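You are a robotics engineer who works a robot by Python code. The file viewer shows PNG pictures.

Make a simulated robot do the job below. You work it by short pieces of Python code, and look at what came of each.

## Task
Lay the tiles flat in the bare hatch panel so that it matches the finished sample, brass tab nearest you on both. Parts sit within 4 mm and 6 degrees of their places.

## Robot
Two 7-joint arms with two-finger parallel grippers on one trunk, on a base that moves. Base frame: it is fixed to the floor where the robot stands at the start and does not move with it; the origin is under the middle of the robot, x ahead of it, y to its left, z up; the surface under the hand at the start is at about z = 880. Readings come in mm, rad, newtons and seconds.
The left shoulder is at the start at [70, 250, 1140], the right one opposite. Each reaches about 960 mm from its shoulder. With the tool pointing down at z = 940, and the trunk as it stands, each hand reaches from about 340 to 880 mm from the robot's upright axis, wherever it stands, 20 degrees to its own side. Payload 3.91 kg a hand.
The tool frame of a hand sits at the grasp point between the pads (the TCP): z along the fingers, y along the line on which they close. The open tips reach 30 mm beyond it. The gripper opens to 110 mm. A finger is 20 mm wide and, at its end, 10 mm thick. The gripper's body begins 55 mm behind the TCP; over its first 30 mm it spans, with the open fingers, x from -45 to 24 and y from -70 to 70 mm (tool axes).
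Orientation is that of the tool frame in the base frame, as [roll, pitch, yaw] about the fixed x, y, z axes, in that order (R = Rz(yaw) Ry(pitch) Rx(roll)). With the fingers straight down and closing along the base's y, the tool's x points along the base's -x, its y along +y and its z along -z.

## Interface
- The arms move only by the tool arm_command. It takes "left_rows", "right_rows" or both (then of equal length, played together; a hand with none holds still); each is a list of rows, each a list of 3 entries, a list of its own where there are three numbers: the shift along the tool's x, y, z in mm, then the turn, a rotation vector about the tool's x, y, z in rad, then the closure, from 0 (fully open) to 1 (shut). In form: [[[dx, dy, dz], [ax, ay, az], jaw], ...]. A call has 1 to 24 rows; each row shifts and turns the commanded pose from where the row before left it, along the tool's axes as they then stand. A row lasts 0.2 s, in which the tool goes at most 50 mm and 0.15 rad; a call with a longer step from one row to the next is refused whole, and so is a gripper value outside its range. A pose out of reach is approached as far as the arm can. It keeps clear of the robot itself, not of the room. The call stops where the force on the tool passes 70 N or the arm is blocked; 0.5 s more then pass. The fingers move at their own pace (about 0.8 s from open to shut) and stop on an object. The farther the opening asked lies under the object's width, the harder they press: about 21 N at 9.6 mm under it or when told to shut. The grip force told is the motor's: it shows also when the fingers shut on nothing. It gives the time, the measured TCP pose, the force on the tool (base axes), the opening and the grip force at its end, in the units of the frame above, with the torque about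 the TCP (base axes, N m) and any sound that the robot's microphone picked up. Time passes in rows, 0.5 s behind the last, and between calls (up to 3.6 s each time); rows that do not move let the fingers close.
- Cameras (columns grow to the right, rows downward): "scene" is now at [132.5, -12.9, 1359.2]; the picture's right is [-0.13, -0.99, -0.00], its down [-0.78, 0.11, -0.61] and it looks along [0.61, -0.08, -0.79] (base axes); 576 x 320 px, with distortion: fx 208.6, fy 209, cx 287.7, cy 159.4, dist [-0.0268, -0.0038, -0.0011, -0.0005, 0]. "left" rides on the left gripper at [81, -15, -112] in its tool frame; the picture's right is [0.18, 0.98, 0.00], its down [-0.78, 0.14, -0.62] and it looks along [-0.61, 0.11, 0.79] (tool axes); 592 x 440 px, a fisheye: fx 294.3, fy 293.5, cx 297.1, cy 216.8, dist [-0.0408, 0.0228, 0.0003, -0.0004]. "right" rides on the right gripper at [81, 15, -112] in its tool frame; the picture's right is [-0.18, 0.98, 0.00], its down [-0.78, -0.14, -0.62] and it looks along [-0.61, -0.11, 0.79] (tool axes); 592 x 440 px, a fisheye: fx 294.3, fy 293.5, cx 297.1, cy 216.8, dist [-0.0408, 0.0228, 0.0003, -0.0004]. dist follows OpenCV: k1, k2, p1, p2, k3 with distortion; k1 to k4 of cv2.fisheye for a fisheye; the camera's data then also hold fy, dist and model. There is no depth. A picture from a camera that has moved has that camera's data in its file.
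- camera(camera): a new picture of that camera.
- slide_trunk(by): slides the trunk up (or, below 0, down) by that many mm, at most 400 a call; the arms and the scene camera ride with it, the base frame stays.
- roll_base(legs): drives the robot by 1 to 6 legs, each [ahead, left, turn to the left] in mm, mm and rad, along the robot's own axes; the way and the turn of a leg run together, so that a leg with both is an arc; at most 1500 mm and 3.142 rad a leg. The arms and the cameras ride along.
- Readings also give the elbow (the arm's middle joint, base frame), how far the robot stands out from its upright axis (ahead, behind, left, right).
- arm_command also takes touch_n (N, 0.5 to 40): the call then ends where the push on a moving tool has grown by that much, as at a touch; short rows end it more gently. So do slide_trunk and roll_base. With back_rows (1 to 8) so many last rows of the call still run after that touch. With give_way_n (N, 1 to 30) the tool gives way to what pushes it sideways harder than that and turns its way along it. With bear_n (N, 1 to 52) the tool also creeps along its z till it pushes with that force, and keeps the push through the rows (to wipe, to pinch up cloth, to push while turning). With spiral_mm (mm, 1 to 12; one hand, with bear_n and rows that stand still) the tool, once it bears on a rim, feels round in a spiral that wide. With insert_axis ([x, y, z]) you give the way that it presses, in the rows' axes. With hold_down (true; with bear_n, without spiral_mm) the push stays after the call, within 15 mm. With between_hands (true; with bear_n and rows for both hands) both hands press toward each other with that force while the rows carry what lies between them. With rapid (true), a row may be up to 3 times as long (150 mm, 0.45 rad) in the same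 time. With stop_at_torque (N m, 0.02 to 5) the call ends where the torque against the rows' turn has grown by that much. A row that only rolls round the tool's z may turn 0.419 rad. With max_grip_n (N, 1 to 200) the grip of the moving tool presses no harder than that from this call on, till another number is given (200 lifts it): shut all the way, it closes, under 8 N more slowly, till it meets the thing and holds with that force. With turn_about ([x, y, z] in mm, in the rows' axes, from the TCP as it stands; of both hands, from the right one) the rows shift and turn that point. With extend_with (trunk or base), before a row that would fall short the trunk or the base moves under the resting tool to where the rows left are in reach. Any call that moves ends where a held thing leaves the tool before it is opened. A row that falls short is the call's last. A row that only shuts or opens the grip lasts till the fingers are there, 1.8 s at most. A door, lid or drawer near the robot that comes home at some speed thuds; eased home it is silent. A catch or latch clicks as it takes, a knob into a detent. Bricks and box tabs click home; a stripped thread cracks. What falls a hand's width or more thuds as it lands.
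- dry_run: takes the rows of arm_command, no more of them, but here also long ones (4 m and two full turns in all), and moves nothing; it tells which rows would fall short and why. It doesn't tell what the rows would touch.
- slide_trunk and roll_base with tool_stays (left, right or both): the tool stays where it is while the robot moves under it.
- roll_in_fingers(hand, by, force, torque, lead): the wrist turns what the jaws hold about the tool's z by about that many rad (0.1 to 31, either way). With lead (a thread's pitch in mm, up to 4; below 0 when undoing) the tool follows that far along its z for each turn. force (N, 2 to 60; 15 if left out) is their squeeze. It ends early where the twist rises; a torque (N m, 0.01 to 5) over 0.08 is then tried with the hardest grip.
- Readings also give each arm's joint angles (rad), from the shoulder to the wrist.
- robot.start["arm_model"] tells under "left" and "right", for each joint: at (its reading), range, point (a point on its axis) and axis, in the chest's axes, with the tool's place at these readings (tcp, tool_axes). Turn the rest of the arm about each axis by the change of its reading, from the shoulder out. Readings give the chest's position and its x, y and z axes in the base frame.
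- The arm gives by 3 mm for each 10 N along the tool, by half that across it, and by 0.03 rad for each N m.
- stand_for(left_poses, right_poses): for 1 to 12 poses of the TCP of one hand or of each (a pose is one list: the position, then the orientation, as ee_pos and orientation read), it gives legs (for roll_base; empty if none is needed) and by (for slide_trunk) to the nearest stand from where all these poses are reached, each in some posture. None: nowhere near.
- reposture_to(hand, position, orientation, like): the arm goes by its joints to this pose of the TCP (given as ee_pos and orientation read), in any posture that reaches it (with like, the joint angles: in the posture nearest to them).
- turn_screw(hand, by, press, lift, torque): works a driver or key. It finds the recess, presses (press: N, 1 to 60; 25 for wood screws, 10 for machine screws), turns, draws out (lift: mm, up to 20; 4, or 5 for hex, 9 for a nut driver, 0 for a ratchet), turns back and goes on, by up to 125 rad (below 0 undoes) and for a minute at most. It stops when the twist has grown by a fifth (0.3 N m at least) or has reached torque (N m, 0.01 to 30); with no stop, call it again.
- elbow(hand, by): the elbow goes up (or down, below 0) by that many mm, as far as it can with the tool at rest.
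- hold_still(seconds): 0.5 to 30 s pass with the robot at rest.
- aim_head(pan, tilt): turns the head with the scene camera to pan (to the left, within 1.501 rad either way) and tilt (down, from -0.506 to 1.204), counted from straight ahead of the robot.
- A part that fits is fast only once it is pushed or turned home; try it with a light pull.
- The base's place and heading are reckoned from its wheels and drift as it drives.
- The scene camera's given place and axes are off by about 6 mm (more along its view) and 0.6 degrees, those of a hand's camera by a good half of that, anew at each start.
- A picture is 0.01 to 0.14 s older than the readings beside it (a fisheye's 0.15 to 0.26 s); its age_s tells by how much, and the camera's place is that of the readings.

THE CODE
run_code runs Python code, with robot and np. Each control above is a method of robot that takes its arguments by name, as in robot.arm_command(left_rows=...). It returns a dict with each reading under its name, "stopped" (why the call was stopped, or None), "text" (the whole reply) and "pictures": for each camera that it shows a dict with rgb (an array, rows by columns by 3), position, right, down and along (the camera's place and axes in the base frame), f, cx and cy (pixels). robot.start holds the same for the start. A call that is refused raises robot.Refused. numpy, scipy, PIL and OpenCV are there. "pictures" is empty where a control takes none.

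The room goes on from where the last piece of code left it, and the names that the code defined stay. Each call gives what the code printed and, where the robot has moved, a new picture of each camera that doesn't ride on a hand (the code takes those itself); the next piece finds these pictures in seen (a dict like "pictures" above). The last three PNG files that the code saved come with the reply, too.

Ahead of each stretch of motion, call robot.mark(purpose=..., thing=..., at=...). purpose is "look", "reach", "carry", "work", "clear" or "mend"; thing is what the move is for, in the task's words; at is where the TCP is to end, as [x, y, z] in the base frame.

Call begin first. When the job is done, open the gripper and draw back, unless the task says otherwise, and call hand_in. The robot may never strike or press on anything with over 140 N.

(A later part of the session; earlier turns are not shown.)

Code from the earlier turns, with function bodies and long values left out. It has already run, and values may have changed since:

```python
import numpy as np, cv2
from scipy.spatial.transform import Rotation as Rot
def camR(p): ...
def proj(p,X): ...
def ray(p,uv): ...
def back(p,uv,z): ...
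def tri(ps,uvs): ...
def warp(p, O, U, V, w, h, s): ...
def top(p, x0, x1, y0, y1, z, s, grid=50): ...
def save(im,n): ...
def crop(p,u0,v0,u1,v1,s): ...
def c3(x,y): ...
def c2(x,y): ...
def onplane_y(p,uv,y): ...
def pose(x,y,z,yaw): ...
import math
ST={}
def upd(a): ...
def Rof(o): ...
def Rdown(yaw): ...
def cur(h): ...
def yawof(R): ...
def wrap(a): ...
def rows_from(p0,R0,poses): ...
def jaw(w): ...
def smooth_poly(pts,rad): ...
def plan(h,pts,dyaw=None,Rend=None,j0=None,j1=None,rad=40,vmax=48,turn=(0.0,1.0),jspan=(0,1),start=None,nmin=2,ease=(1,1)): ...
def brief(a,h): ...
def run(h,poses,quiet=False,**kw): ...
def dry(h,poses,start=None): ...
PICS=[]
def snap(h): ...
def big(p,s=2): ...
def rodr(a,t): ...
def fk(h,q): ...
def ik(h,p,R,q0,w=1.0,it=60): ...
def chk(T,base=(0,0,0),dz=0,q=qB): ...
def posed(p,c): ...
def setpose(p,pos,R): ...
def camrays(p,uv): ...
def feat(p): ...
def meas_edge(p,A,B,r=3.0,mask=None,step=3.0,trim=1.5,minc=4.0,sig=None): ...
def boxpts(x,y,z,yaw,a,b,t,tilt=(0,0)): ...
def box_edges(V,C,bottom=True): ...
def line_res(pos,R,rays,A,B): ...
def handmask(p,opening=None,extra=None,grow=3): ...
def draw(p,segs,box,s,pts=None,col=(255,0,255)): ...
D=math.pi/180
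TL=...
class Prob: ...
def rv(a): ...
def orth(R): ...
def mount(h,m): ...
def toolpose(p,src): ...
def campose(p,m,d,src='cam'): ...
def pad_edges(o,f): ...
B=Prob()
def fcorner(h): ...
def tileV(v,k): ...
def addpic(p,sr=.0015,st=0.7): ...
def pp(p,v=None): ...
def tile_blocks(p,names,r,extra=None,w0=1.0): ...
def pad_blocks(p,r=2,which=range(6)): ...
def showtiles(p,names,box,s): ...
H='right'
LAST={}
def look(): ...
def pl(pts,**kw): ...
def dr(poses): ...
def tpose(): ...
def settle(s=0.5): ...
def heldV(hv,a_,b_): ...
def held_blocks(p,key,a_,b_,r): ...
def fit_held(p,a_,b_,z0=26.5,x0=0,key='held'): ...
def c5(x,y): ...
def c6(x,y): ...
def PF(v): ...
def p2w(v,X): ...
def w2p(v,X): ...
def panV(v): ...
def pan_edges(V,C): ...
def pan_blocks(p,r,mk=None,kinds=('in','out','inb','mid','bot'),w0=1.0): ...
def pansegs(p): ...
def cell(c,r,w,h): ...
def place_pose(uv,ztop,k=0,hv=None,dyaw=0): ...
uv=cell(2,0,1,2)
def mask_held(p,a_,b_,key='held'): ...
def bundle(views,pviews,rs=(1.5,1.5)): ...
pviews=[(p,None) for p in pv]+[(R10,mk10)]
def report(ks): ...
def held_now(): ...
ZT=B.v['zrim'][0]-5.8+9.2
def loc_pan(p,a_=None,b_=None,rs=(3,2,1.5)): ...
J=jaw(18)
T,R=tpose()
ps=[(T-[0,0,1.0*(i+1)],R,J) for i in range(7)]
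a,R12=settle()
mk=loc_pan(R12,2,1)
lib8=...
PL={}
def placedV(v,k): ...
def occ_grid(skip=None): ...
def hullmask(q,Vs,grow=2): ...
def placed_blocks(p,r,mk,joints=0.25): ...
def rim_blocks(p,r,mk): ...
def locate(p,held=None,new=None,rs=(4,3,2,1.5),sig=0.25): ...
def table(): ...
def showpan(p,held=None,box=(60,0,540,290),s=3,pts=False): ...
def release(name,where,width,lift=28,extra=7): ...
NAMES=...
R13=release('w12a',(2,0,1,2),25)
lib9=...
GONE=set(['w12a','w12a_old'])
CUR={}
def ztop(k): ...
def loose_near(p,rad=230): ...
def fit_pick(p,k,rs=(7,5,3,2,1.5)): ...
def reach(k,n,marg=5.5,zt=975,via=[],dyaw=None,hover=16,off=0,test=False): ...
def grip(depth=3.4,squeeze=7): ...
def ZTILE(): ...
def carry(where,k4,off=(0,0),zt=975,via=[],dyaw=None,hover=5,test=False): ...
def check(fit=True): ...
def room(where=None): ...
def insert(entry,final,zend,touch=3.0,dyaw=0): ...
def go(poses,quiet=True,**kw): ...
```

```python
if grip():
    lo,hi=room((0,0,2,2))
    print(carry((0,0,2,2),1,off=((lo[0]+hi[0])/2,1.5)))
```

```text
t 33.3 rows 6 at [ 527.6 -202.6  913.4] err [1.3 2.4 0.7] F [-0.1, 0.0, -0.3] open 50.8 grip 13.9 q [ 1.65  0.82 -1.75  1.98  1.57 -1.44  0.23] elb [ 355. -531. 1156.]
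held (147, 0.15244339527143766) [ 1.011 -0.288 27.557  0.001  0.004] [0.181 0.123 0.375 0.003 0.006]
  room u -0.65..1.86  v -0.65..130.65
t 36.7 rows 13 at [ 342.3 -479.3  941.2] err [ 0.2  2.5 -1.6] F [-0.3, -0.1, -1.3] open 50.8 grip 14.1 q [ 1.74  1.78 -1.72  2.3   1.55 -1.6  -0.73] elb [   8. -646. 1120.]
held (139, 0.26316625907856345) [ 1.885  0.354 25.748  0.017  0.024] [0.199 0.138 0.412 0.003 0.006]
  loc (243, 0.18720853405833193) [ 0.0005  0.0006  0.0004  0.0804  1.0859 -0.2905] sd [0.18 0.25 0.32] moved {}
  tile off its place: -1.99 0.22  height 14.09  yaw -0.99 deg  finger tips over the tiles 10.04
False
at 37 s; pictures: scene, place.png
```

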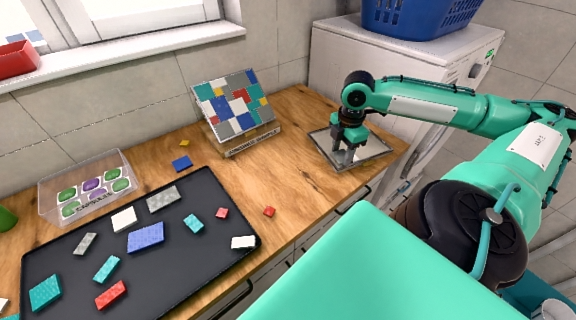

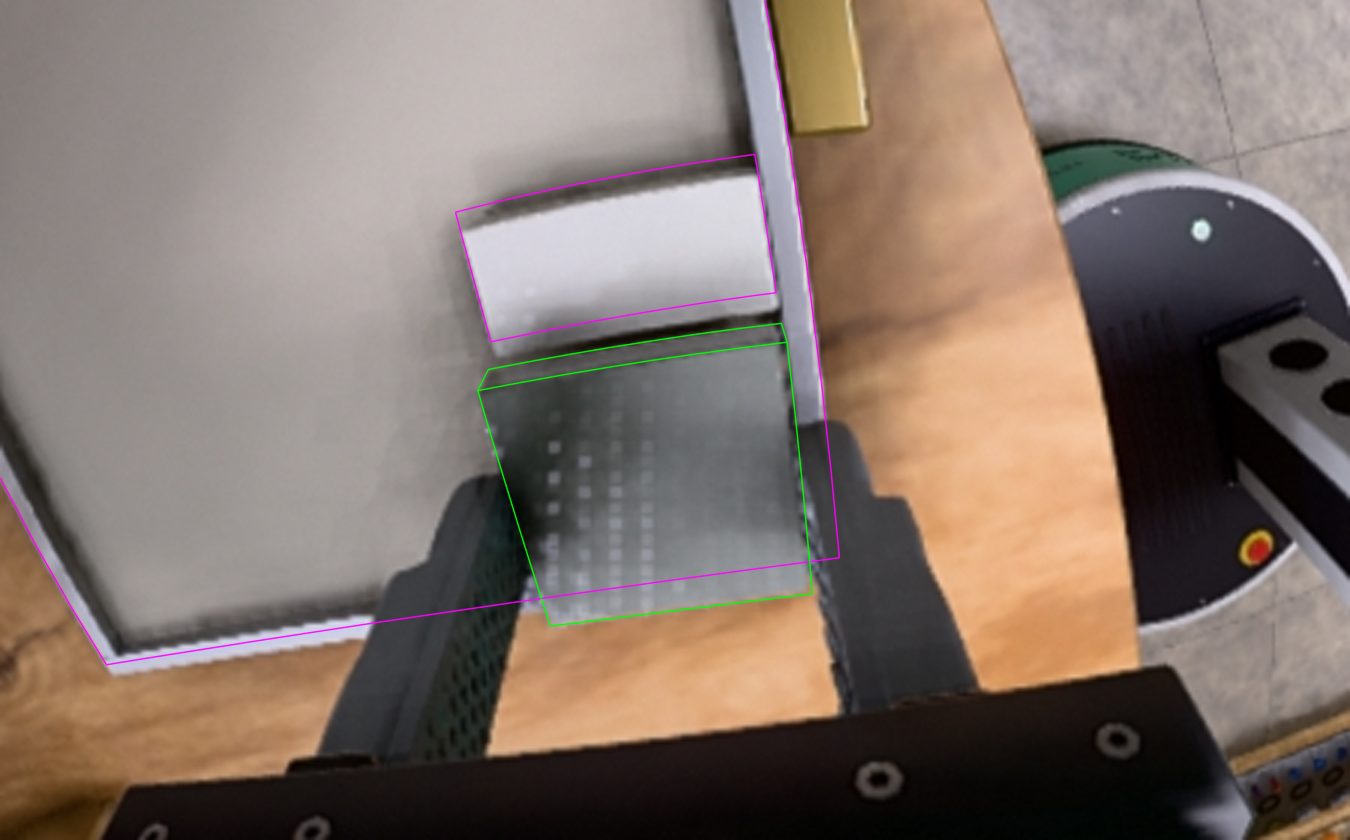

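```python
lib10=r'''
def grads(p):
    if 'gr' not in p:
        f=[cv2.GaussianBlur(ch,(0,0),0.8) for ch in feat(p)]
        p['gr']=np.stack([np.stack([cv2.Sobel(ch,cv2.CV_32F,1,0,ksize=1)/2,cv2.Sobel(ch,cv2.CV_32F,0,1,ksize=1)/2],-1) for ch in f],2)
    return p['gr']
def coarse(p,segs,mk,rng=5.5,zs=(-2,-1,0,1,2),cap=14,sigxy=2.5):
    """segs: (A,B,weight). Finds the shift of the hand that lays the model on the picture's edges"""
    q=pp(p);G=grads(p);X=[];N=[];W=[]
    for A,Bb,w in segs:
        n=max(2,int(np.linalg.norm(Bb-A)/3));t=(np.arange(n)+.5)/n;P_=A+t[:,None]*(Bb-A)
        c=proj(q,P_);d=proj(q,P_+(Bb-A)*1e-3)-c;d/=np.linalg.norm(d,axis=1)[:,None]
        ok=(c[:,0]>12)&(c[:,0]<580)&(c[:,1]>12)&(c[:,1]<300)&(np.hypot(c[:,0]-297,c[:,1]-217)<285)
        ci=np.clip(np.round(c).astype(int),0,[591,439]);ok&=~mk[ci[:,1],ci[:,0]]
        X.append(P_[ok]);N.append(np.c_[-d[ok,1],d[ok,0]]);W.append(np.full(ok.sum(),w))
    X=np.vstack(X);N=np.vstack(N);W=np.concatenate(W);c0=proj(q,X)
    Jc=np.stack([proj(q,X-e)-c0 for e in np.eye(3)],-1)
    g=np.arange(-rng,rng+.01,0.5);dd=np.array([[a,b,c] for a in g for b in g for c in zs])
    c=(c0[None]+np.einsum('nij,kj->kni',Jc,dd)).astype(np.float32)
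    S=0
    for ch in range(3):
        v=cv2.remap(np.ascontiguousarray(G[:,:,ch]),c[...,0],c[...,1],cv2.INTER_LINEAR);S=S+(v*N[None]).sum(-1)**2
    sc=(np.minimum(np.sqrt(S),cap)*W).sum(1)/W.sum()
    sc2=sc-0.08*((dd[:,0]**2+dd[:,1]**2)/sigxy**2+dd[:,2]**2/2)
    i=sc2.argmax();far=np.linalg.norm(dd[:,:2]-dd[i,:2],axis=1)>1.9
    return dd[i],round(float(sc[i]),1),round(float(sc[far].max()),1)
def start_delta(p):
    d='d%d'%p['id']
    if d not in B.v:
        T,R=toolpose(p,'cam');m=np.r_[Rot.from_matrix(p['Rt']@R.T).as_rotvec(),p['tcp']-T]/2
        B.add(d,m,[.002]*3+[1.2]*3)
    return d
def locate(p,held=None,new=None,rs=(2,2,1.5,1.3),sig=0.25,rng=5.5):
    d=start_delta(p)
    old={k:B.v['p_'+k].copy() for k in PL}
    for k in PL: B.pr['p_'+k]=(old[k].copy(),np.array([sig,sig,sig/25]) if k!=new else np.array([2,2,.05]))
    q=pp(p);ex=heldV(B.v['held'],*held) if held else None
    V=panV(B.v);segs=[(V[i],V[j],1.0 if kind=='out' else 0.5) for i,j,kind in pan_edges(V,q['position'])]
    for k in PL:
        V=placedV(B.v,k);segs+=[(V[i],V[(i+1)%4],1.0) for i in range(4)]
    dd,s1,s2=coarse(p,segs,handmask(q,extra=ex,grow=6),rng=rng);B.v[d][3:]+=dd
    for n,r_ in enumerate(rs):
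        q=pp(p);mk=handmask(q,extra=ex)
        bl,pts=rim_blocks(p,r_,mk)
        if PL:
            b2,p2=placed_blocks(p,r_+(0.7 if n==0 else 0),mk);bl+=b2;pts+=p2
        o=B.solve(bl,it=3,fs=.35,free=[d]+['p_'+k for k in PL])
    p['pts']=pts;p['mk']=mk
    mv={k:np.round(B.v['p_'+k]-old[k],2).tolist() for k in PL if np.abs(B.v['p_'+k]-old[k])[:2].max()>0.35}
    print('  loc score',s1,'next',s2,'n %d med %.2f'%o,np.round(B.v[d],4),'sd',np.round(B.sd[d][3:],2),'moved',mv)
    return s1-s2
def fit_held(p,a_,b_,z0=26.5,x0=0,key='held',tight=False):
    B.add(key,[x0,-0.2,z0,-0.003,0],[0.25,0.12,0.4,.003,.006] if tight else [3,0.15,1.2,.004,.008])
    for r_ in((2,1.5,1.5) if tight else (4,3,2,1.5)):
        bl,pts=held_blocks(p,key,a_,b_,r_);o=B.solve(bl,it=3,fs=max(r_/5,.35),free=[key])
    q=setpose(p,*mount('right',B.v['mright']));V=heldV(B.v[key],a_,b_)
    print('  held n %d med %.2f'%o,np.round(B.v[key],3))
    return q,[(V[i],V[j]) for i,j,_ in box_edges(V,q['position'])],pts
def check(fit=True):
    p=LAST['p'];h0=CUR['h0']
    if fit: q,segs,pts=fit_held(p,CUR['a'],CUR['b'],z0=h0[2],x0=h0[0],tight=True)
    mg=locate(p,held=(CUR['a'],CUR['b']))
    X,yw=held_now();uv=cell(*CUR['where'])
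    print('  tile off its place: %.2f %.2f  height %.2f  yaw %.2f deg  finger tips over the tiles %.2f'%(*(X[:2]-uv),X[2]-ZTILE(),wrap(yw-CUR['k4']*math.pi/2)/D,tpose()[0][2]-29.8-ZTILE()))
    q=pp(p);V=heldV(B.v['held'],CUR['a'],CUR['b'])@q['Rt'].T+q['tcp']
    im=showpan(p,box=(90,20,500,280),s=3)
    for i,j,_ in box_edges(V,q['position']):
        w_=(proj(q,np.linspace(V[i],V[j],8))-[90,20]+.5)*3-.5;cv2.polylines(im,[np.round(w_*8).astype(np.int32)],False,(0,255,0),1,cv2.LINE_AA,3)
    save(im,'place.png')
    return abs(ST['right_opening']-CUR['w'])<1.5 and np.abs(B.v['held']-h0)[:3].max()<0.8 and mg>0.4
'''
open('lib10.py','w').write(lib10); exec(lib10)
R16=LAST['p'];Rg=[p for p in PICS if p['cam']=='right'][-2]
q,segs,pts=fit_held(Rg,2,2);CUR['h0']=B.v['held'].copy()
save(np.hstack([draw(q,segs,(210,100,390,260),4,pts),crop(R16,210,100,390,260,4)]),'a.png')
B.v.pop('d%d'%R16['id']);B.v['p_w12a'][:]=[-38.1,-65.3,0]
print(check())
```

```text
held n 147 med 0.17 [ 1.003 -0.252 27.565 -0.001  0.003]
  held n 138 med 0.29 [ 1.12  -0.274 27.571 -0.    -0.003]
  loc score 12.7 next 11.4 n 269 med 0.16 [-0.0001  0.002  -0.0007 -0.8801 -2.1827 -0.1867] sd [0.18 0.23 0.3 ] moved {}
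  tile off its place: 0.68 0.93  height 12.38  yaw -0.05 deg  finger tips over the tiles 10.14
True
at 37 s; pictures: a.png, place.png
```

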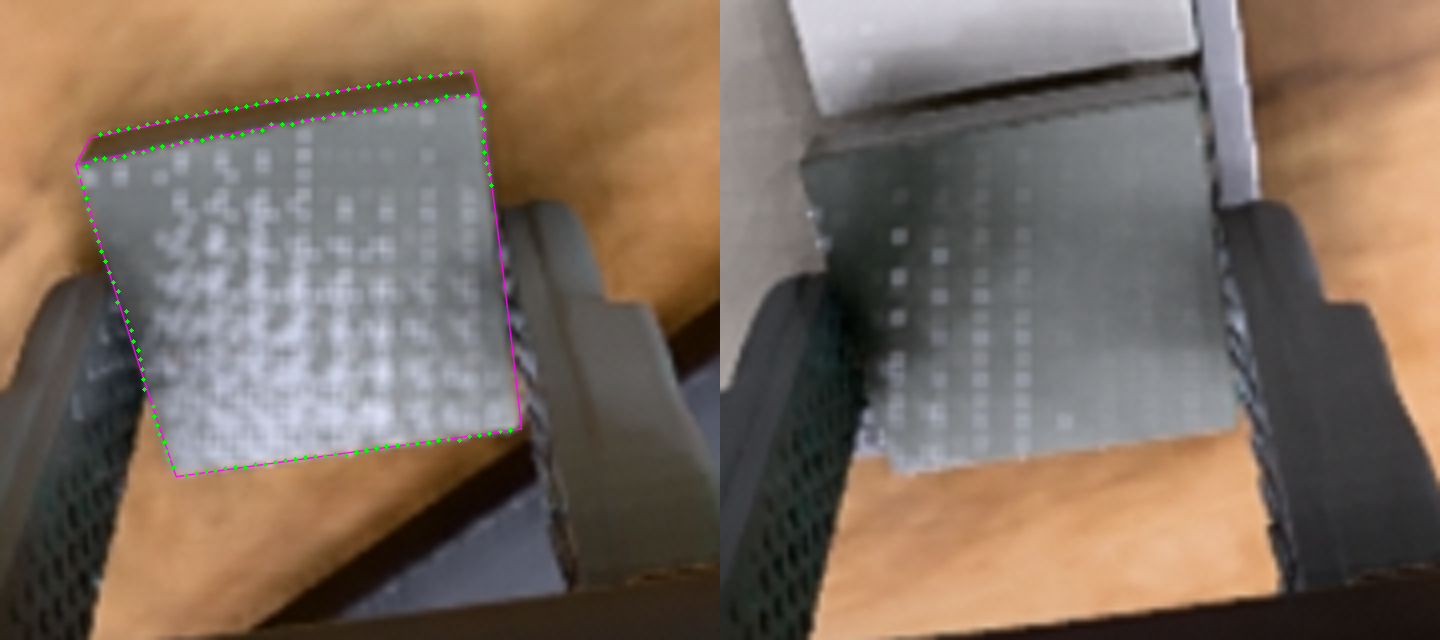

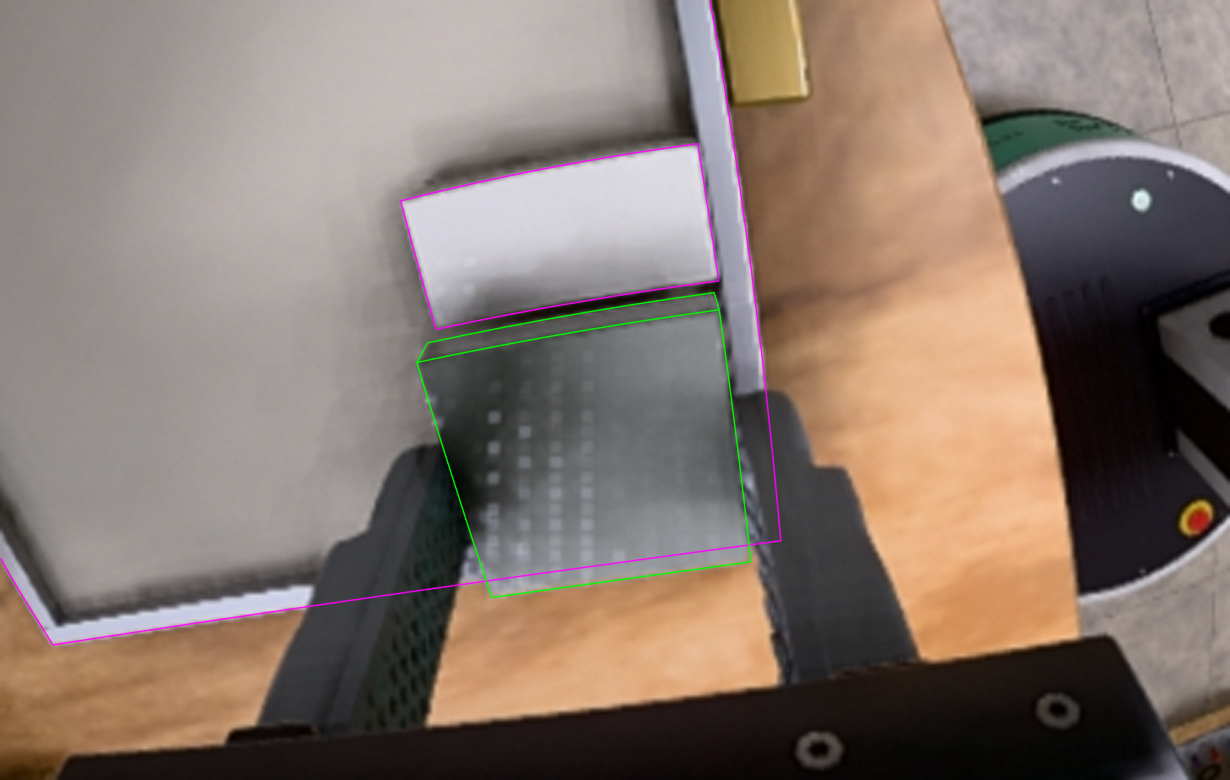

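```python
ok=insert((0.6,1.1),(-0.1,-0.1),0.2)
X,yw=held_now()
if ok and X[2]-ZTILE()<1.6:
    p=release('G22a',CUR['where'],CUR['w']);save(showpan(p),'a.png')
```

```text
t 39.1 rows 9 at [ 340.5 -478.7  929.7] err [-0.3  1.8  0.8] F [0.6, 0.3, -1.0] open 50.8 grip 14.3 q [ 1.71  1.78 -1.73  2.3   1.54 -1.57 -0.74] elb [   8. -647. 1120.]
   !! stopped in row 9 (right hand): the force on the tool changed by as much as was asked; the commanded pose now lies on the row's line, as far along as the tool got ["stopped in row 9 (right hand): the force on the tool changed by as much as was asked; the commanded pose now lies on the row's line, as far along as the tool got"]
  held n 132 med 0.21 [ 0.905 -0.371 27.522 -0.003  0.002]
  loc score 12.7 next 11.6 n 251 med 0.12 [-0.0003  0.0003  0.0001  0.231  -1.5848  0.4718] sd [0.17 0.22 0.3 ] moved {}
  tile off its place: -0.48 -0.18  height 1.54  yaw 0.12 deg  finger tips over the tiles -0.74
at 40 s; pictures: scene, place.png
```

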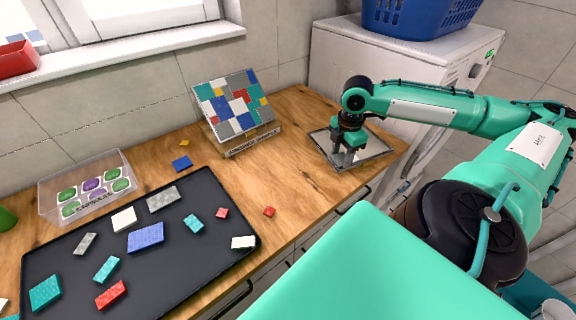

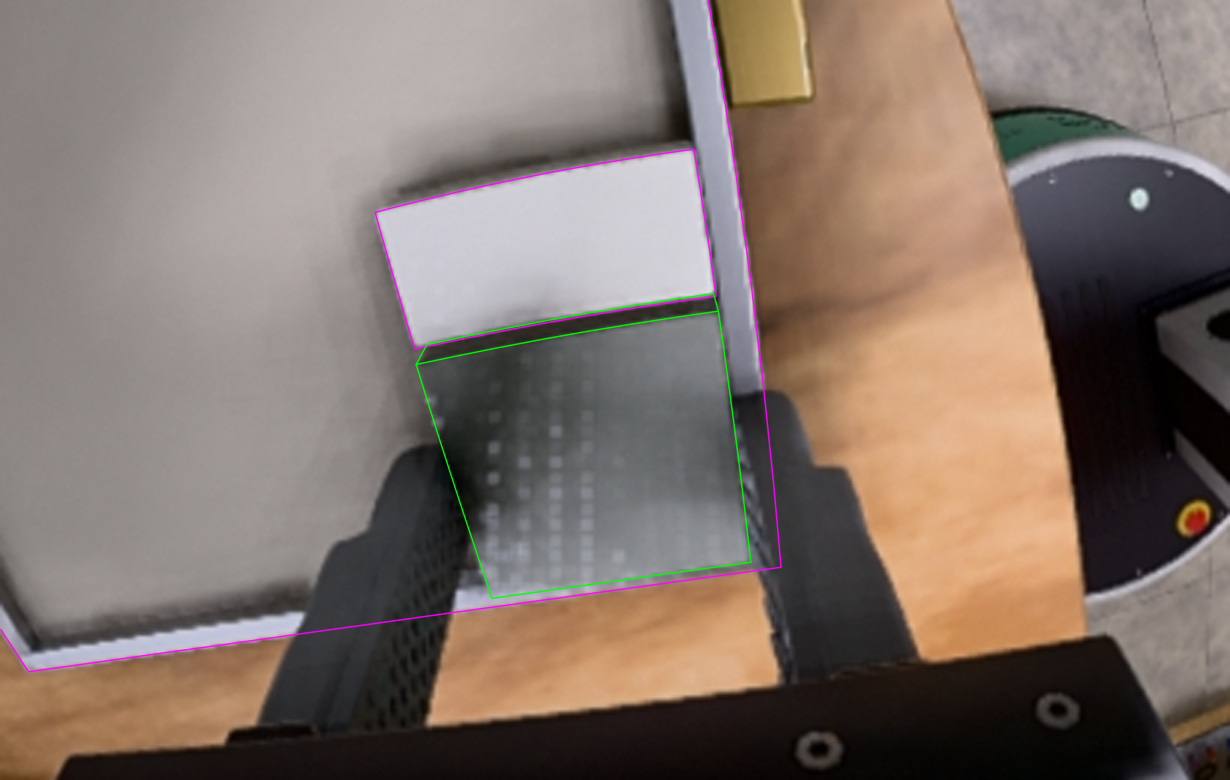

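```python
p=release('G22a',CUR['where'],CUR['w']);save(showpan(p,box=(90,20,500,280)),'a.png')
for k,n in(('B22',0),('B22',1)):
    print(k,n,B.v[k][3]+n*math.pi/2);reach(k,n,test=True,zt=985)
```

```text
t 41.1 rows 6 at [ 340.3 -478.2  957.6] err [-0.5  2.2 -0.6] F [0.2, -0.3, 0.2] open 57.8 grip 0.0 q [ 1.74  1.78 -1.66  2.3   1.6  -1.64 -0.73] elb [  11. -646. 1120.]
  loc score 11.2 next 10.4 n 374 med 0.12 [-0.0003 -0.0001  0.0004  0.9836 -0.9592 -0.316 ] sd [0.18 0.23 0.28] moved {'G22a': [0.52, 0.46, -0.01]}
  w12a 0.8 -0.2 -0.1; G22a 0.0 0.3 -0.3
B22 0 -0.05649138303886642
15 every row is in reach
B22 1 1.51430494375603
15 every row is in reach
at 41 s; pictures: scene, a.png
```

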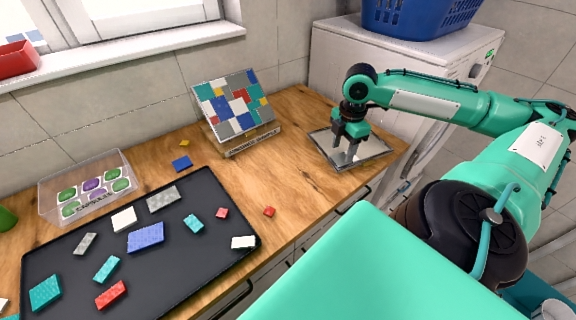

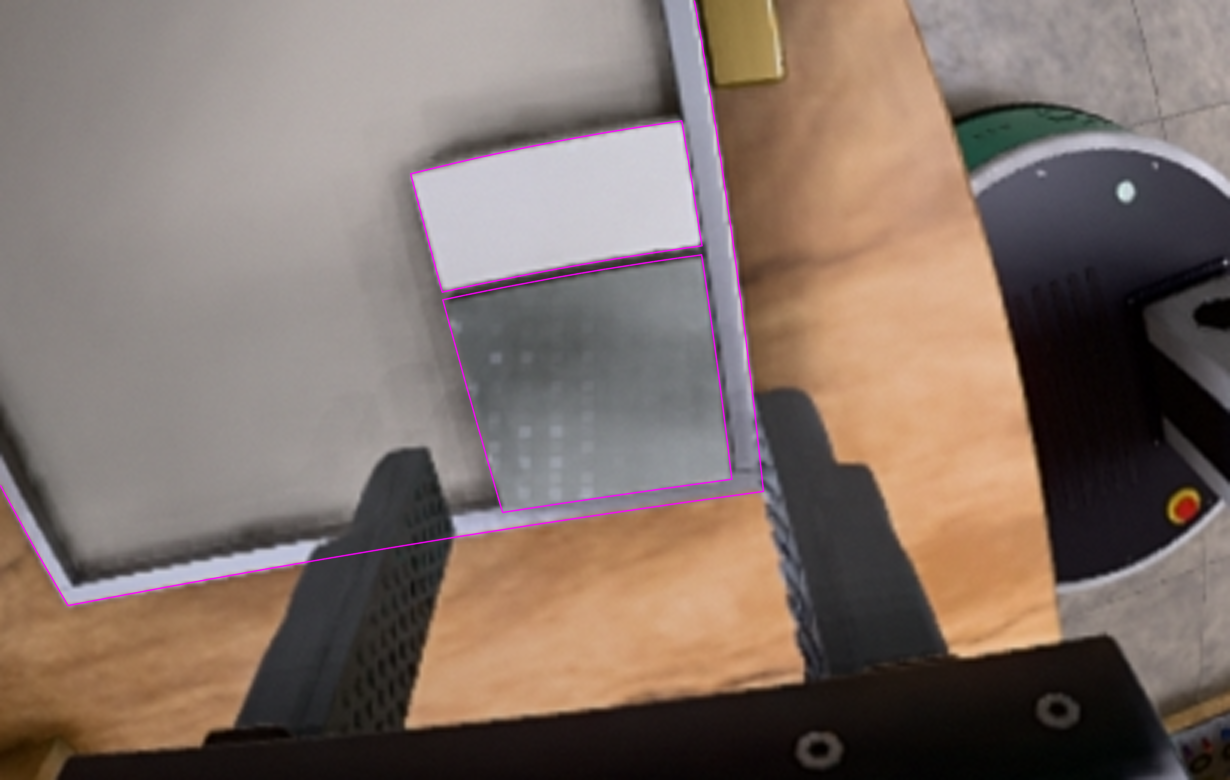

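```python
def fit_pick(p,k,rs=(2.5,2,1.5,1.5)):
    d=start_delta(p);ns=loose_near(p);old=B.v[k].copy();q=pp(p);mk=handmask(q,grow=6)
    segs=[]
    for m in ns:
        V=tileV(B.v,m);segs+=[(V[i],V[j],(3 if m==k else 1)*(1 if kind in('sil','top') else .3)) for i,j,kind in box_edges(V,q['position'])]
    dd,s1,s2=coarse(p,segs,mk,rng=6.5,cap=25,sigxy=3);B.v[d][3:]+=dd
    B.pr[k]=(old.copy(),np.array([2.5,2.5,0.25 if TL[k][5]!='x' else 1.0,.05]))
    for r_ in rs:
        bl,pts=tile_blocks(p,ns,r_);o=B.solve(bl,it=3,fs=.4,free=[d,k])
    b1,p1=tile_blocks(p,[k],1.5);res=np.concatenate([b[1](B.v) for b in b1]) if b1 else np.array([9.])
    p['pts']=pts
    print('  pick score',s1,s2,'n %d med %.2f'%o,np.round(B.v[d],4),'sd z',np.round(B.sd[d][5],2),'tile moved',np.round(B.v[k]-old,3),'own pts',len(res),'med',np.round(np.median(np.abs(res)),2))
    return len(res)>22 and np.median(np.abs(res))<0.3 and np.abs(B.v[k]-old)[:2].max()<3 and s1-s2>1.5
if reach('B22',1,zt=985) and grip(depth=4.0):
    lo,hi=room((3,0,2,2))
    print(carry((3,0,2,2),1,off=(1.8,1.5),zt=985))
```

```text
t 45.0 rows 15 at [ 671.7 -114.2  932.7] err [-0.7 -1.4  0.4] F [0.2, 0.0, 0.4] open 61.6 grip 0.1 q [ 1.59  0.45 -1.66  1.41  1.59 -1.5  -0.55] elb [ 440. -406. 1153.]
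  pick score 20.4 16.3 n 292 med 0.09 [ 0.0003 -0.0015 -0.0009  0.8426  0.4343  0.0628] sd z 0.21 tile moved [-0.147  0.201 -0.159 -0.005] own pts 131 med 0.12
t 46.5 rows 6 at [ 671.7 -111.5  913.3] err [-0.6  1.   1.2] F [-0.4, -0.4, 0.7] open 50.6 grip 14.4 q [ 1.56  0.44 -1.66  1.4   1.58 -1.48 -0.56] elb [ 441. -402. 1139.]
  held n 144 med 0.13 [-1.622 -0.348 25.937 -0.002  0.009]
  room u -0.05..78.65  v -0.65..130.65
t 51.0 rows 18 at [ 315.8 -557.8  937.6] err [-0.7  1.7 -3.7] F [0.4, -0.2, -1.3] open 50.6 grip 12.8 q [ 1.68  1.92 -1.71  2.17  1.52 -1.56 -1.  ] elb [ -50. -632. 1131.]
  held n 143 med 0.18 [-1.421 -0.286 26.122 -0.002 -0.001]
  loc score 12.8 next 11.8 n 300 med 0.15 [-0.0018 -0.0001  0.0011  0.5198 -2.697   0.6055] sd [0.18 0.19 0.3 ] moved {}
  tile off its place: 2.98 1.61  height 10.94  yaw -0.18 deg  finger tips over the tiles 7.26
True
at 51 s; pictures: scene, pick.png, place.png
```

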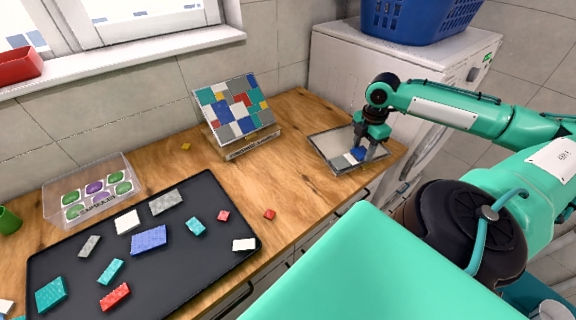

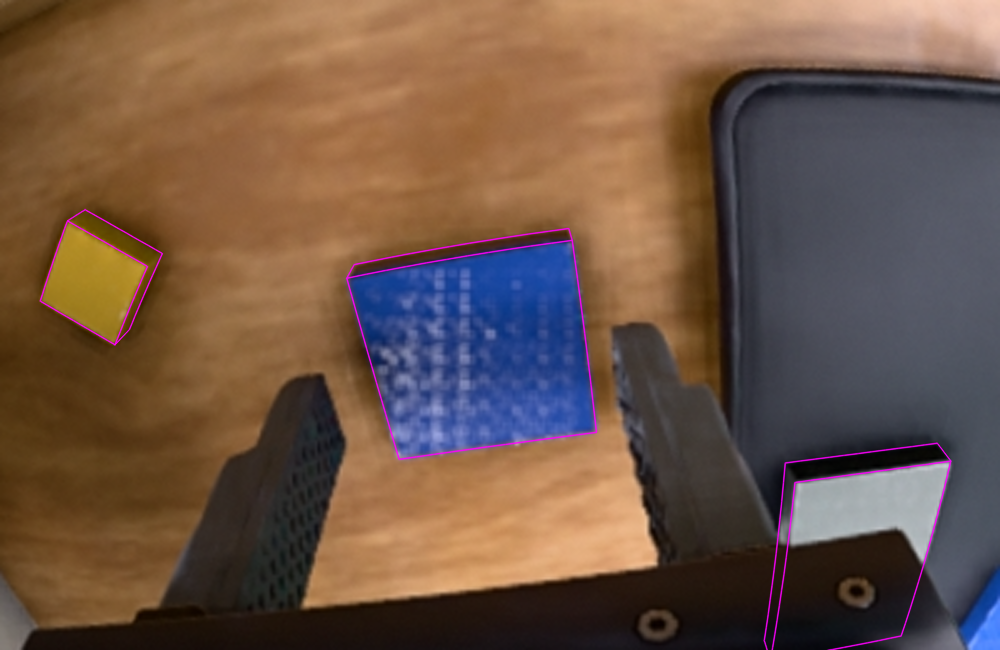

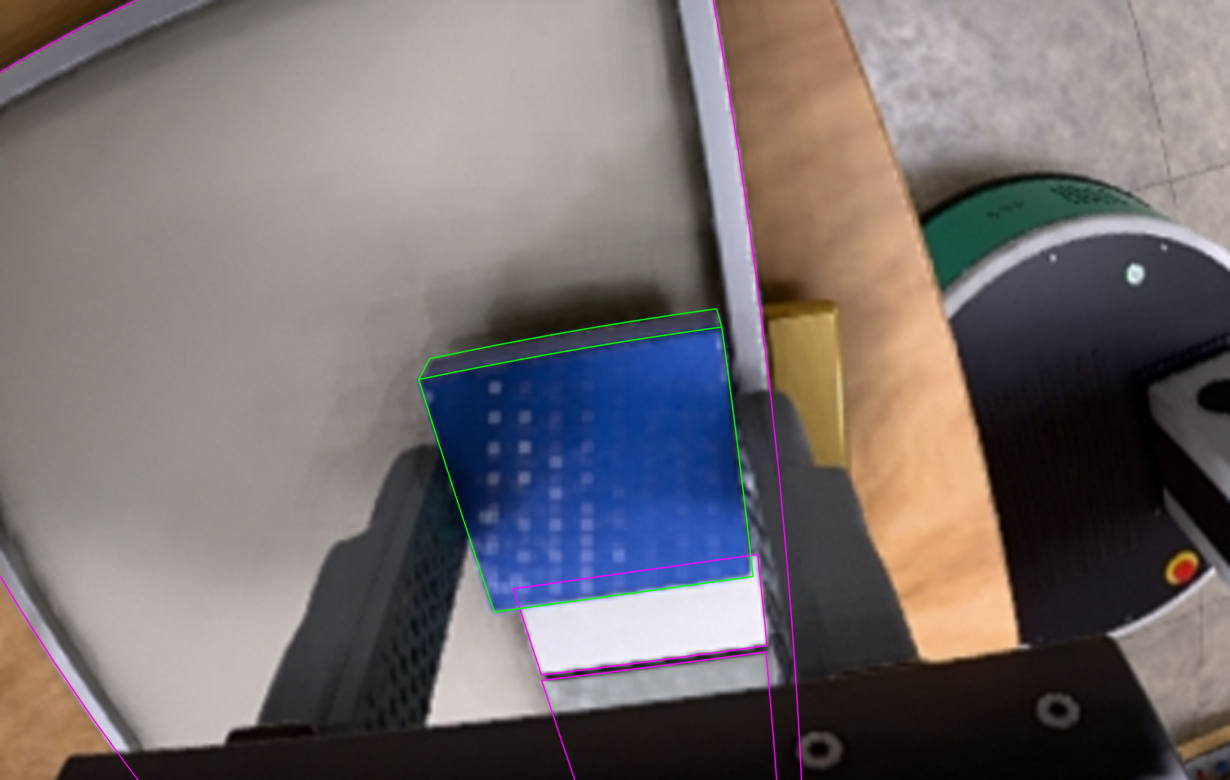

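```python
lib11=r'''
RC={'R':tpose()[1].copy(),'n':1}
def go(poses,fine=True,**kw):
    p0,Rv=tpose();R0=RC['R']
    if fine: poses=[(q,rv([0,0,wrap(yawof(Q)-yawof(Rv))])@R0,j) for q,Q,j in poses]
    rows=rows_from(p0,R0,poses)
    n=len(rows); k=math.ceil(n/24); sz=math.ceil(n/k)
    for i in range(0,n,sz):
        a=upd(robot.arm_command(right_rows=rows[i:i+sz],**kw))
        if a['stopped']: break
    p=look();start_delta(p);T,R=tpose();q,Q,_=poses[-1]
    e=Rot.from_matrix(R@Q.T).as_rotvec()
    if np.linalg.norm(e)>0.03: RC.update(R=R.copy(),n=1)
    else:
        RC['n']+=1;RC['R']=rv(e*max(1/RC['n'],0.1))@Q
    print('t %.1f rows %d'%(a['time_s'],n),'at',np.round(T,1),'err',np.round(T-q,1),np.round(e*1000).astype(int),'F',a['right_ft_force'],'open',a['right_opening'],'grip',a['right_grasp_force'],'q',np.round(a['right_joint angles'],2),'elb',np.round(a['right_elbow']))
    extra=[ln for ln in a['text'].split('\n') if not ln.startswith(('time_s','left_','right_','right joints allow','trunk travel','robot x','stands out','chest','head pan','stopped in'))]
    if extra or a['stopped']: print('   !!',a['stopped'],extra)
    return a
def pl(pts,**kw): return plan(H,pts,start=(tpose()[0],RC['R']),**kw)
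def dr(poses):
    p0,R0=tpose()[0],RC['R'];k=max(1,math.ceil(len(poses)/24));ps=poses[::-1][::k][::-1]
    return robot.dry_run(right_rows=rows_from(p0,R0,ps))['text']
def reach(k,n,marg=5.5,zt=975,via=[],dyaw=None,hover=16,off=0,test=False):
    """n quarter turns from the tile's own yaw"""
    x,y,dz,yw=B.v[k];a_,b_=TL[k][3:5]
    if n%2: a_,b_=b_,a_
    yaw=yw+n*math.pi/2;CUR.update(k=k,n=n,a=a_,b=b_,w=26*b_-1,open=26*b_-1+2*marg,off=off)
    T,R=tpose();R=RC['R'];R1=Rdown(yaw);E=np.array([x,y,ztop(k)+29.8+hover])-R1@[off,0,0]
    pts=[[T[0],T[1],max(zt,T[2]+1)]]+via+[[E[0],E[1],zt],E]
    if dyaw is None: dyaw=wrap(yaw-yawof(R))
    else: dyaw=wrap(yaw-yawof(R)-dyaw)+dyaw
    L=np.linalg.norm(E[:2]-T[:2])
    ps=pl(pts,Rend=R1,dyaw=dyaw,j0=jaw(ST['right_opening']),j1=jaw(CUR['open']),rad=25,turn=(0.0,1-25/(L+60)),jspan=(0.05,0.6),vmax=48);ps+=[ps[-1]]
    t=dr(ps)
    if test or t!='every row is in reach': print(len(ps),t);return False
    robot.mark(purpose="reach",thing=NAMES[k],at=[float(x) for x in E-[0,0,hover+3.3]])
    a=go(ps,fine=False);p=LAST['p'];ok=fit_pick(p,k)
    save(draw(pp(p),[(V[i],V[j]) for V in [tileV(B.v,m) for m in loose_near(p)] for i,j,_ in box_edges(V,pp(p)['position'])],(100,20,500,280),2),'pick.png')
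    return ok and not a['stopped']
def carry(where,k4,off=(0,0),zt=975,via=[],dyaw=None,hover=7,test=False):
    CUR.update(where=where,k4=k4);c,r,w,h=where
    assert (CUR['a'],CUR['b'])==((h,w) if k4%2==0 else (w,h))
    uv=cell(*where);E,R1=place_pose(uv+off,ZTILE()+9.2+hover,k4);T,R=tpose();J=CUR['J']
    pts=[[T[0],T[1],zt]]+via+[[E[0],E[1],zt],E]
    L=np.linalg.norm(E[:2]-T[:2])+100
    if dyaw is not None: dyaw=wrap(yawof(R1)-yawof(RC['R'])-dyaw)+dyaw
    ps=pl(pts,Rend=R1,dyaw=dyaw,j0=J,j1=J,rad=22,turn=(15/L,1-25/L),vmax=48);ps+=[ps[-1]]*2
    t=dr(ps)
    if test or t!='every row is in reach': print(len(ps),t);return False
    robot.mark(purpose="carry",thing=NAMES[CUR['k']],at=[float(x) for x in place_pose(uv,ZTILE(),k4)[0]])
    a=go(ps,fine=False);return check() and not a['stopped']
def depth(): return 29.8-B.v['held'][2]
def finish(entry,final,over='tile',tol=1.0):
    """lower, check, let go. over: what lies under the finger tips"""
    zend={'tile':depth()+0.5,'rim':max(0.6,depth()-3.4+0.7),'free':0.6}[over]
    ok=insert(entry,final,zend);X,yw=held_now();e=X[:2]-cell(*CUR['where'])-final
    if X[2]-ZTILE()<min(zend+1.5,5.2) and np.abs(e).max()<tol and abs(ST['right_opening']-CUR['w'])<1.5 and np.abs(B.v['held']-CUR['h0'])[:3].max()<0.8:
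        p=release(CUR['k'],CUR['where'],CUR['w']);save(showpan(p,box=(90,20,500,280),s=2.5),'laid.png');return True
    print('NOT RELEASED');return False
'''
open('lib11.py','w').write(lib11); exec(lib11)
finish((1.6,1.2),(-1.2,-0.1),'rim')
```

```text
t 52.7 rows 9 at [ 315.4 -554.1  932.3] err [-0.6  1.9  4.1] [1 0 0] F [-0.8, 1.4, -0.9] open 50.6 grip 13.1 q [ 1.67  1.93 -1.72  2.19  1.51 -1.55 -0.98] elb [ -46. -629. 1131.]
   !! stopped in row 6 (right hand): the force on the tool changed by as much as was asked; the commanded pose now lies on the row's line, as far along as the tool got []
  held n 143 med 0.19 [-1.551 -0.272 26.067  0.     0.005]
  loc score 12.4 next 11.5 n 308 med 0.23 [-0.      0.0001 -0.0005 -0.8538 -0.8687 -0.2952] sd [0.17 0.2  0.32] moved {}
  tile off its place: -1.88 -1.60  height 5.03  yaw -0.23 deg  finger tips over the tiles 1.30
NOT RELEASED
at 53 s; pictures: scene, place.png
```

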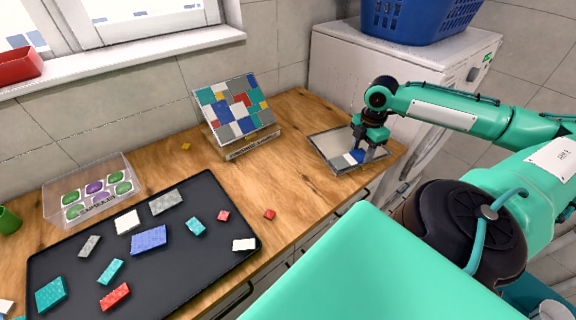

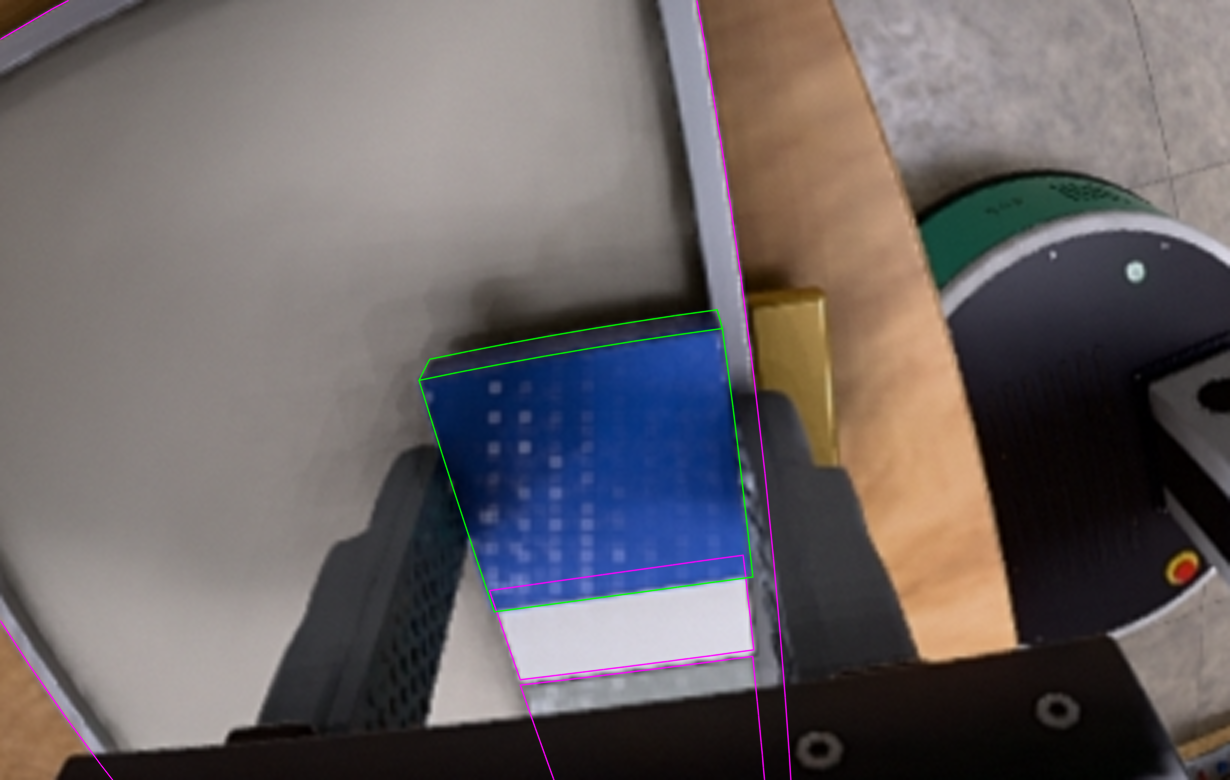

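```python
src=open('lib10.py').read().replace("if k!=new else","if k not in ([new] if isinstance(new,str) else new or []) else")
src=src.replace("def check(fit=True):","def check(fit=True,new=None):").replace("mg=locate(p,held=(CUR['a'],CUR['b']))","mg=locate(p,held=(CUR['a'],CUR['b']),new=new)")
open('lib10.py','w').write(src);exec(src)
p=LAST['p'];B.v.pop('d%d'%p['id']);B.v['p_w12a'][0]=-39.8;B.v['p_G22a'][0]=-78.4
check(new=['w12a','G22a']);table()
save(showpan(p,box=(90,20,500,280),pts=True),'a.png')
for q in [x for x in PICS if x['cam']=='right'][-3:]:
    print(q['id'],np.round(toolpose(q,'cam')[0],2),q['tcp'],np.round(pp(q)['tcp'],2),q['age_s'])
```

```text
held n 143 med 0.19 [-1.551 -0.272 26.067  0.     0.005]
  loc score 12.4 next 11.7 n 294 med 0.19 [-0.0002  0.0013 -0.0014 -0.7355 -0.7309 -0.1321] sd [0.19 0.2  0.33] moved {}
  tile off its place: -2.04 -1.55  height 5.19  yaw -0.28 deg  finger tips over the tiles 1.46
  w12a -0.8 -0.3 -0.4; G22a -0.4 0.3 -0.3
32 [ 315.81 -557.8   937.55] [ 314.5 -559.1  937.1] [ 316.33 -560.5   938.16] 0.188
33 [ 315.49 -554.6   932.41] [ 315.3 -553.5  932.1] [ 315.39 -554.05  932.25] 0.194
34 [ 315.61 -554.15  932.49] [ 315.5 -553.   932.1] [ 314.88 -554.88  932.36] 0.204
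at 53 s; pictures: place.png, a.png
```

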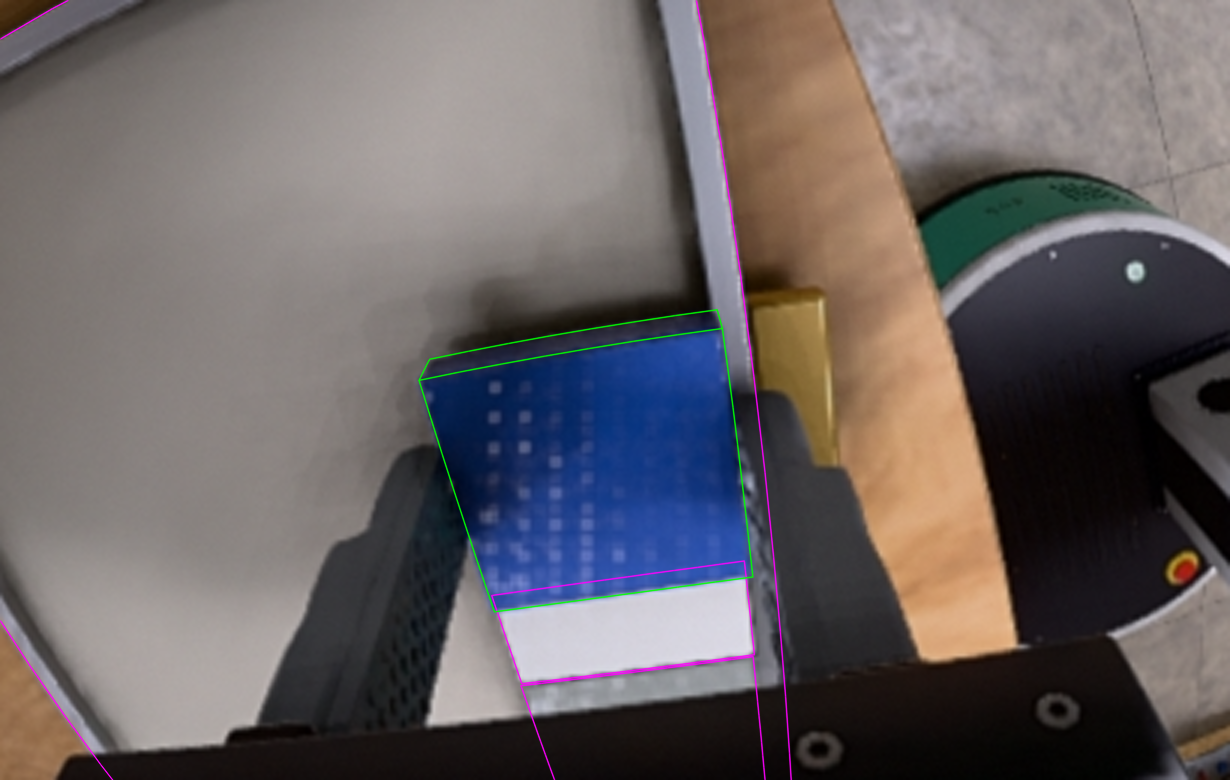

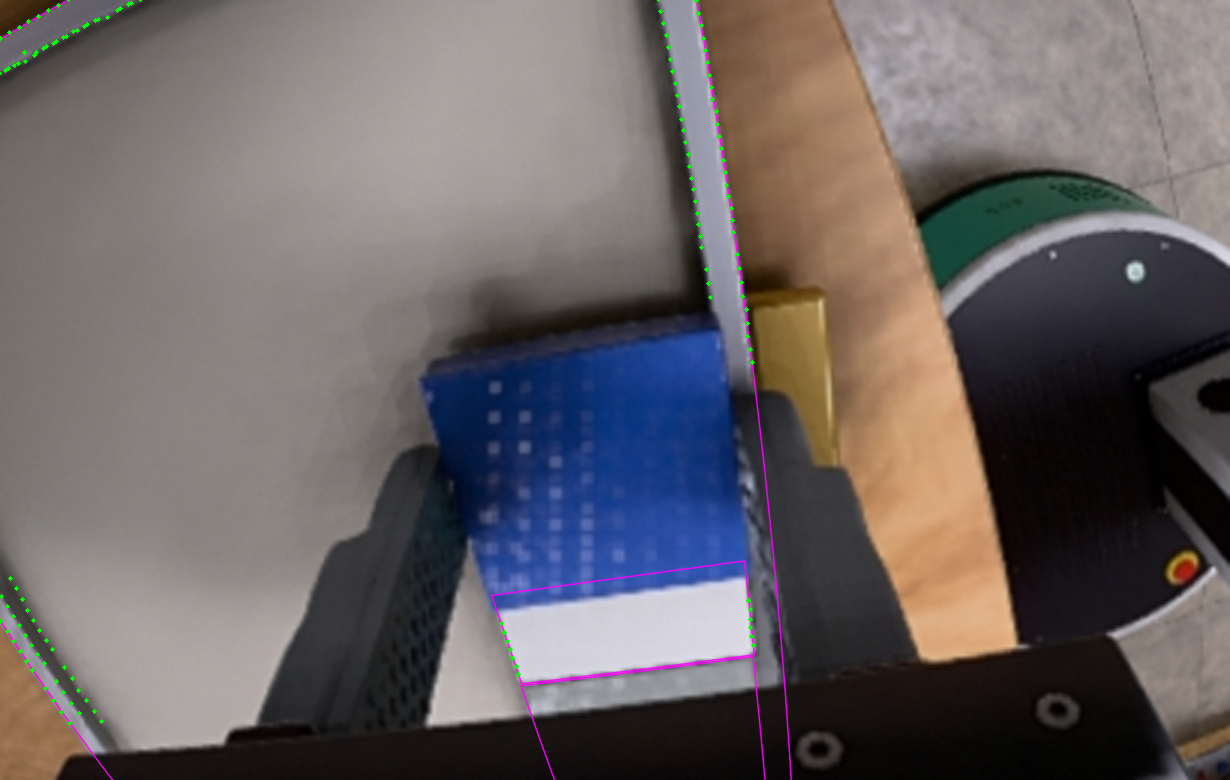

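```python
BODY=np.array([(90,317),(111,271),(250,259),(461,229),(489,276),(523,370),(523,440),(66,440),(66,385)],np.int32)
def handmask(p,opening=None,extra=None,grow=3):
    H_,W=p['rgb'].shape[:2];m=np.zeros((H_,W),np.uint8)
    if p['cam']=='scene': return m>0
    o=(p.get('opening',110) if opening is None else opening)/2
    def fill(V):
        V=np.array(V,float);V=np.vstack([V]+[(V+np.roll(V,k,0))/2 for k in range(1,len(V))])
        uv=proj(p,p['tcp']+V@p['Rt'].T);cv2.fillConvexPoly(m,cv2.convexHull(np.round(uv).astype(np.int32)),1)
    for s in(1,-1):
        for z0,z1,th in((30.5,2,11),(2,-25,16.5),(-25,-56,18)):
            fill([[x,s*y,z] for x in(-10.5,10.5) for y in(o,o+th) for z in(z0,z1)])
    if p['cam']=='right': cv2.fillPoly(m,[BODY],1)
    else: m[235:]=1
    m[320:]=1
    if extra is not None: fill(extra)
    return cv2.dilate(m,np.ones((2*grow+1,2*grow+1),np.uint8))>0
def moveto(way,touch=3.0,dyaw=0,new=None,still=2):
    uv=cell(*CUR['where']);Z=ZTILE()
    ps=[place_pose(uv+np.array(o,float),Z+z,CUR['k4'],dyaw=dyaw)+(CUR['J'],) for o,z in way];ps+=[ps[-1]]*still
    a=go(ps,touch_n=touch) if touch else go(ps)
    if a['stopped']: settle()
    return check(new=new) and not a['stopped']
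def settle(s=0.5):
    a=upd(robot.hold_still(seconds=s)); p=look(); start_delta(p); return a,p
robot.mark(purpose="mend",thing=NAMES['B22'],at=[float(x) for x in place_pose(cell(*CUR['where']),ZTILE(),1)[0]])
moveto([((-1.5,-0.6),6.6),((-1.2,1.2),6.3),((-1.2,1.0),4.2),((-1.2,0.6),2.6),((-1.2,0.4),1.8)],new=['w12a','G22a'])
a,p=settle(0.7);check();table()
```

```text
t 54.8 rows 7 at [ 314.6 -556.3  929.3] err [-1.9 -0.   0.3] [ 0  1 -5] F [0.7, -0.4, 1.1] open 50.6 grip 12.3 q [ 1.67  1.92 -1.72  2.18  1.51 -1.54 -0.99] elb [ -51. -632. 1132.]
  held n 140 med 0.22 [-1.64  -0.229 25.967  0.     0.005]
  loc score 12.5 next 11.6 n 326 med 0.17 [-0.0007 -0.0013  0.001   1.1668 -0.1351  1.5509] sd [0.19 0.2  0.32] moved {'G22a': [0.42, -0.0, -0.0]}
  tile off its place: -0.21 -0.35  height 3.02  yaw -0.14 deg  finger tips over the tiles -0.81
  held n 142 med 0.20 [-1.624 -0.222 25.948  0.001  0.005]
  loc score 12.8 next 11.8 n 325 med 0.20 [-0.0008 -0.0013  0.001   0.9329 -0.0917  1.4511] sd [0.17 0.19 0.3 ] moved {}
  tile off its place: -0.20 -0.51  height 2.95  yaw -0.15 deg  finger tips over the tiles -0.91
  w12a -0.8 -0.4 -0.3; G22a 0.0 0.3 -0.4
at 56 s; pictures: scene, place.png
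```

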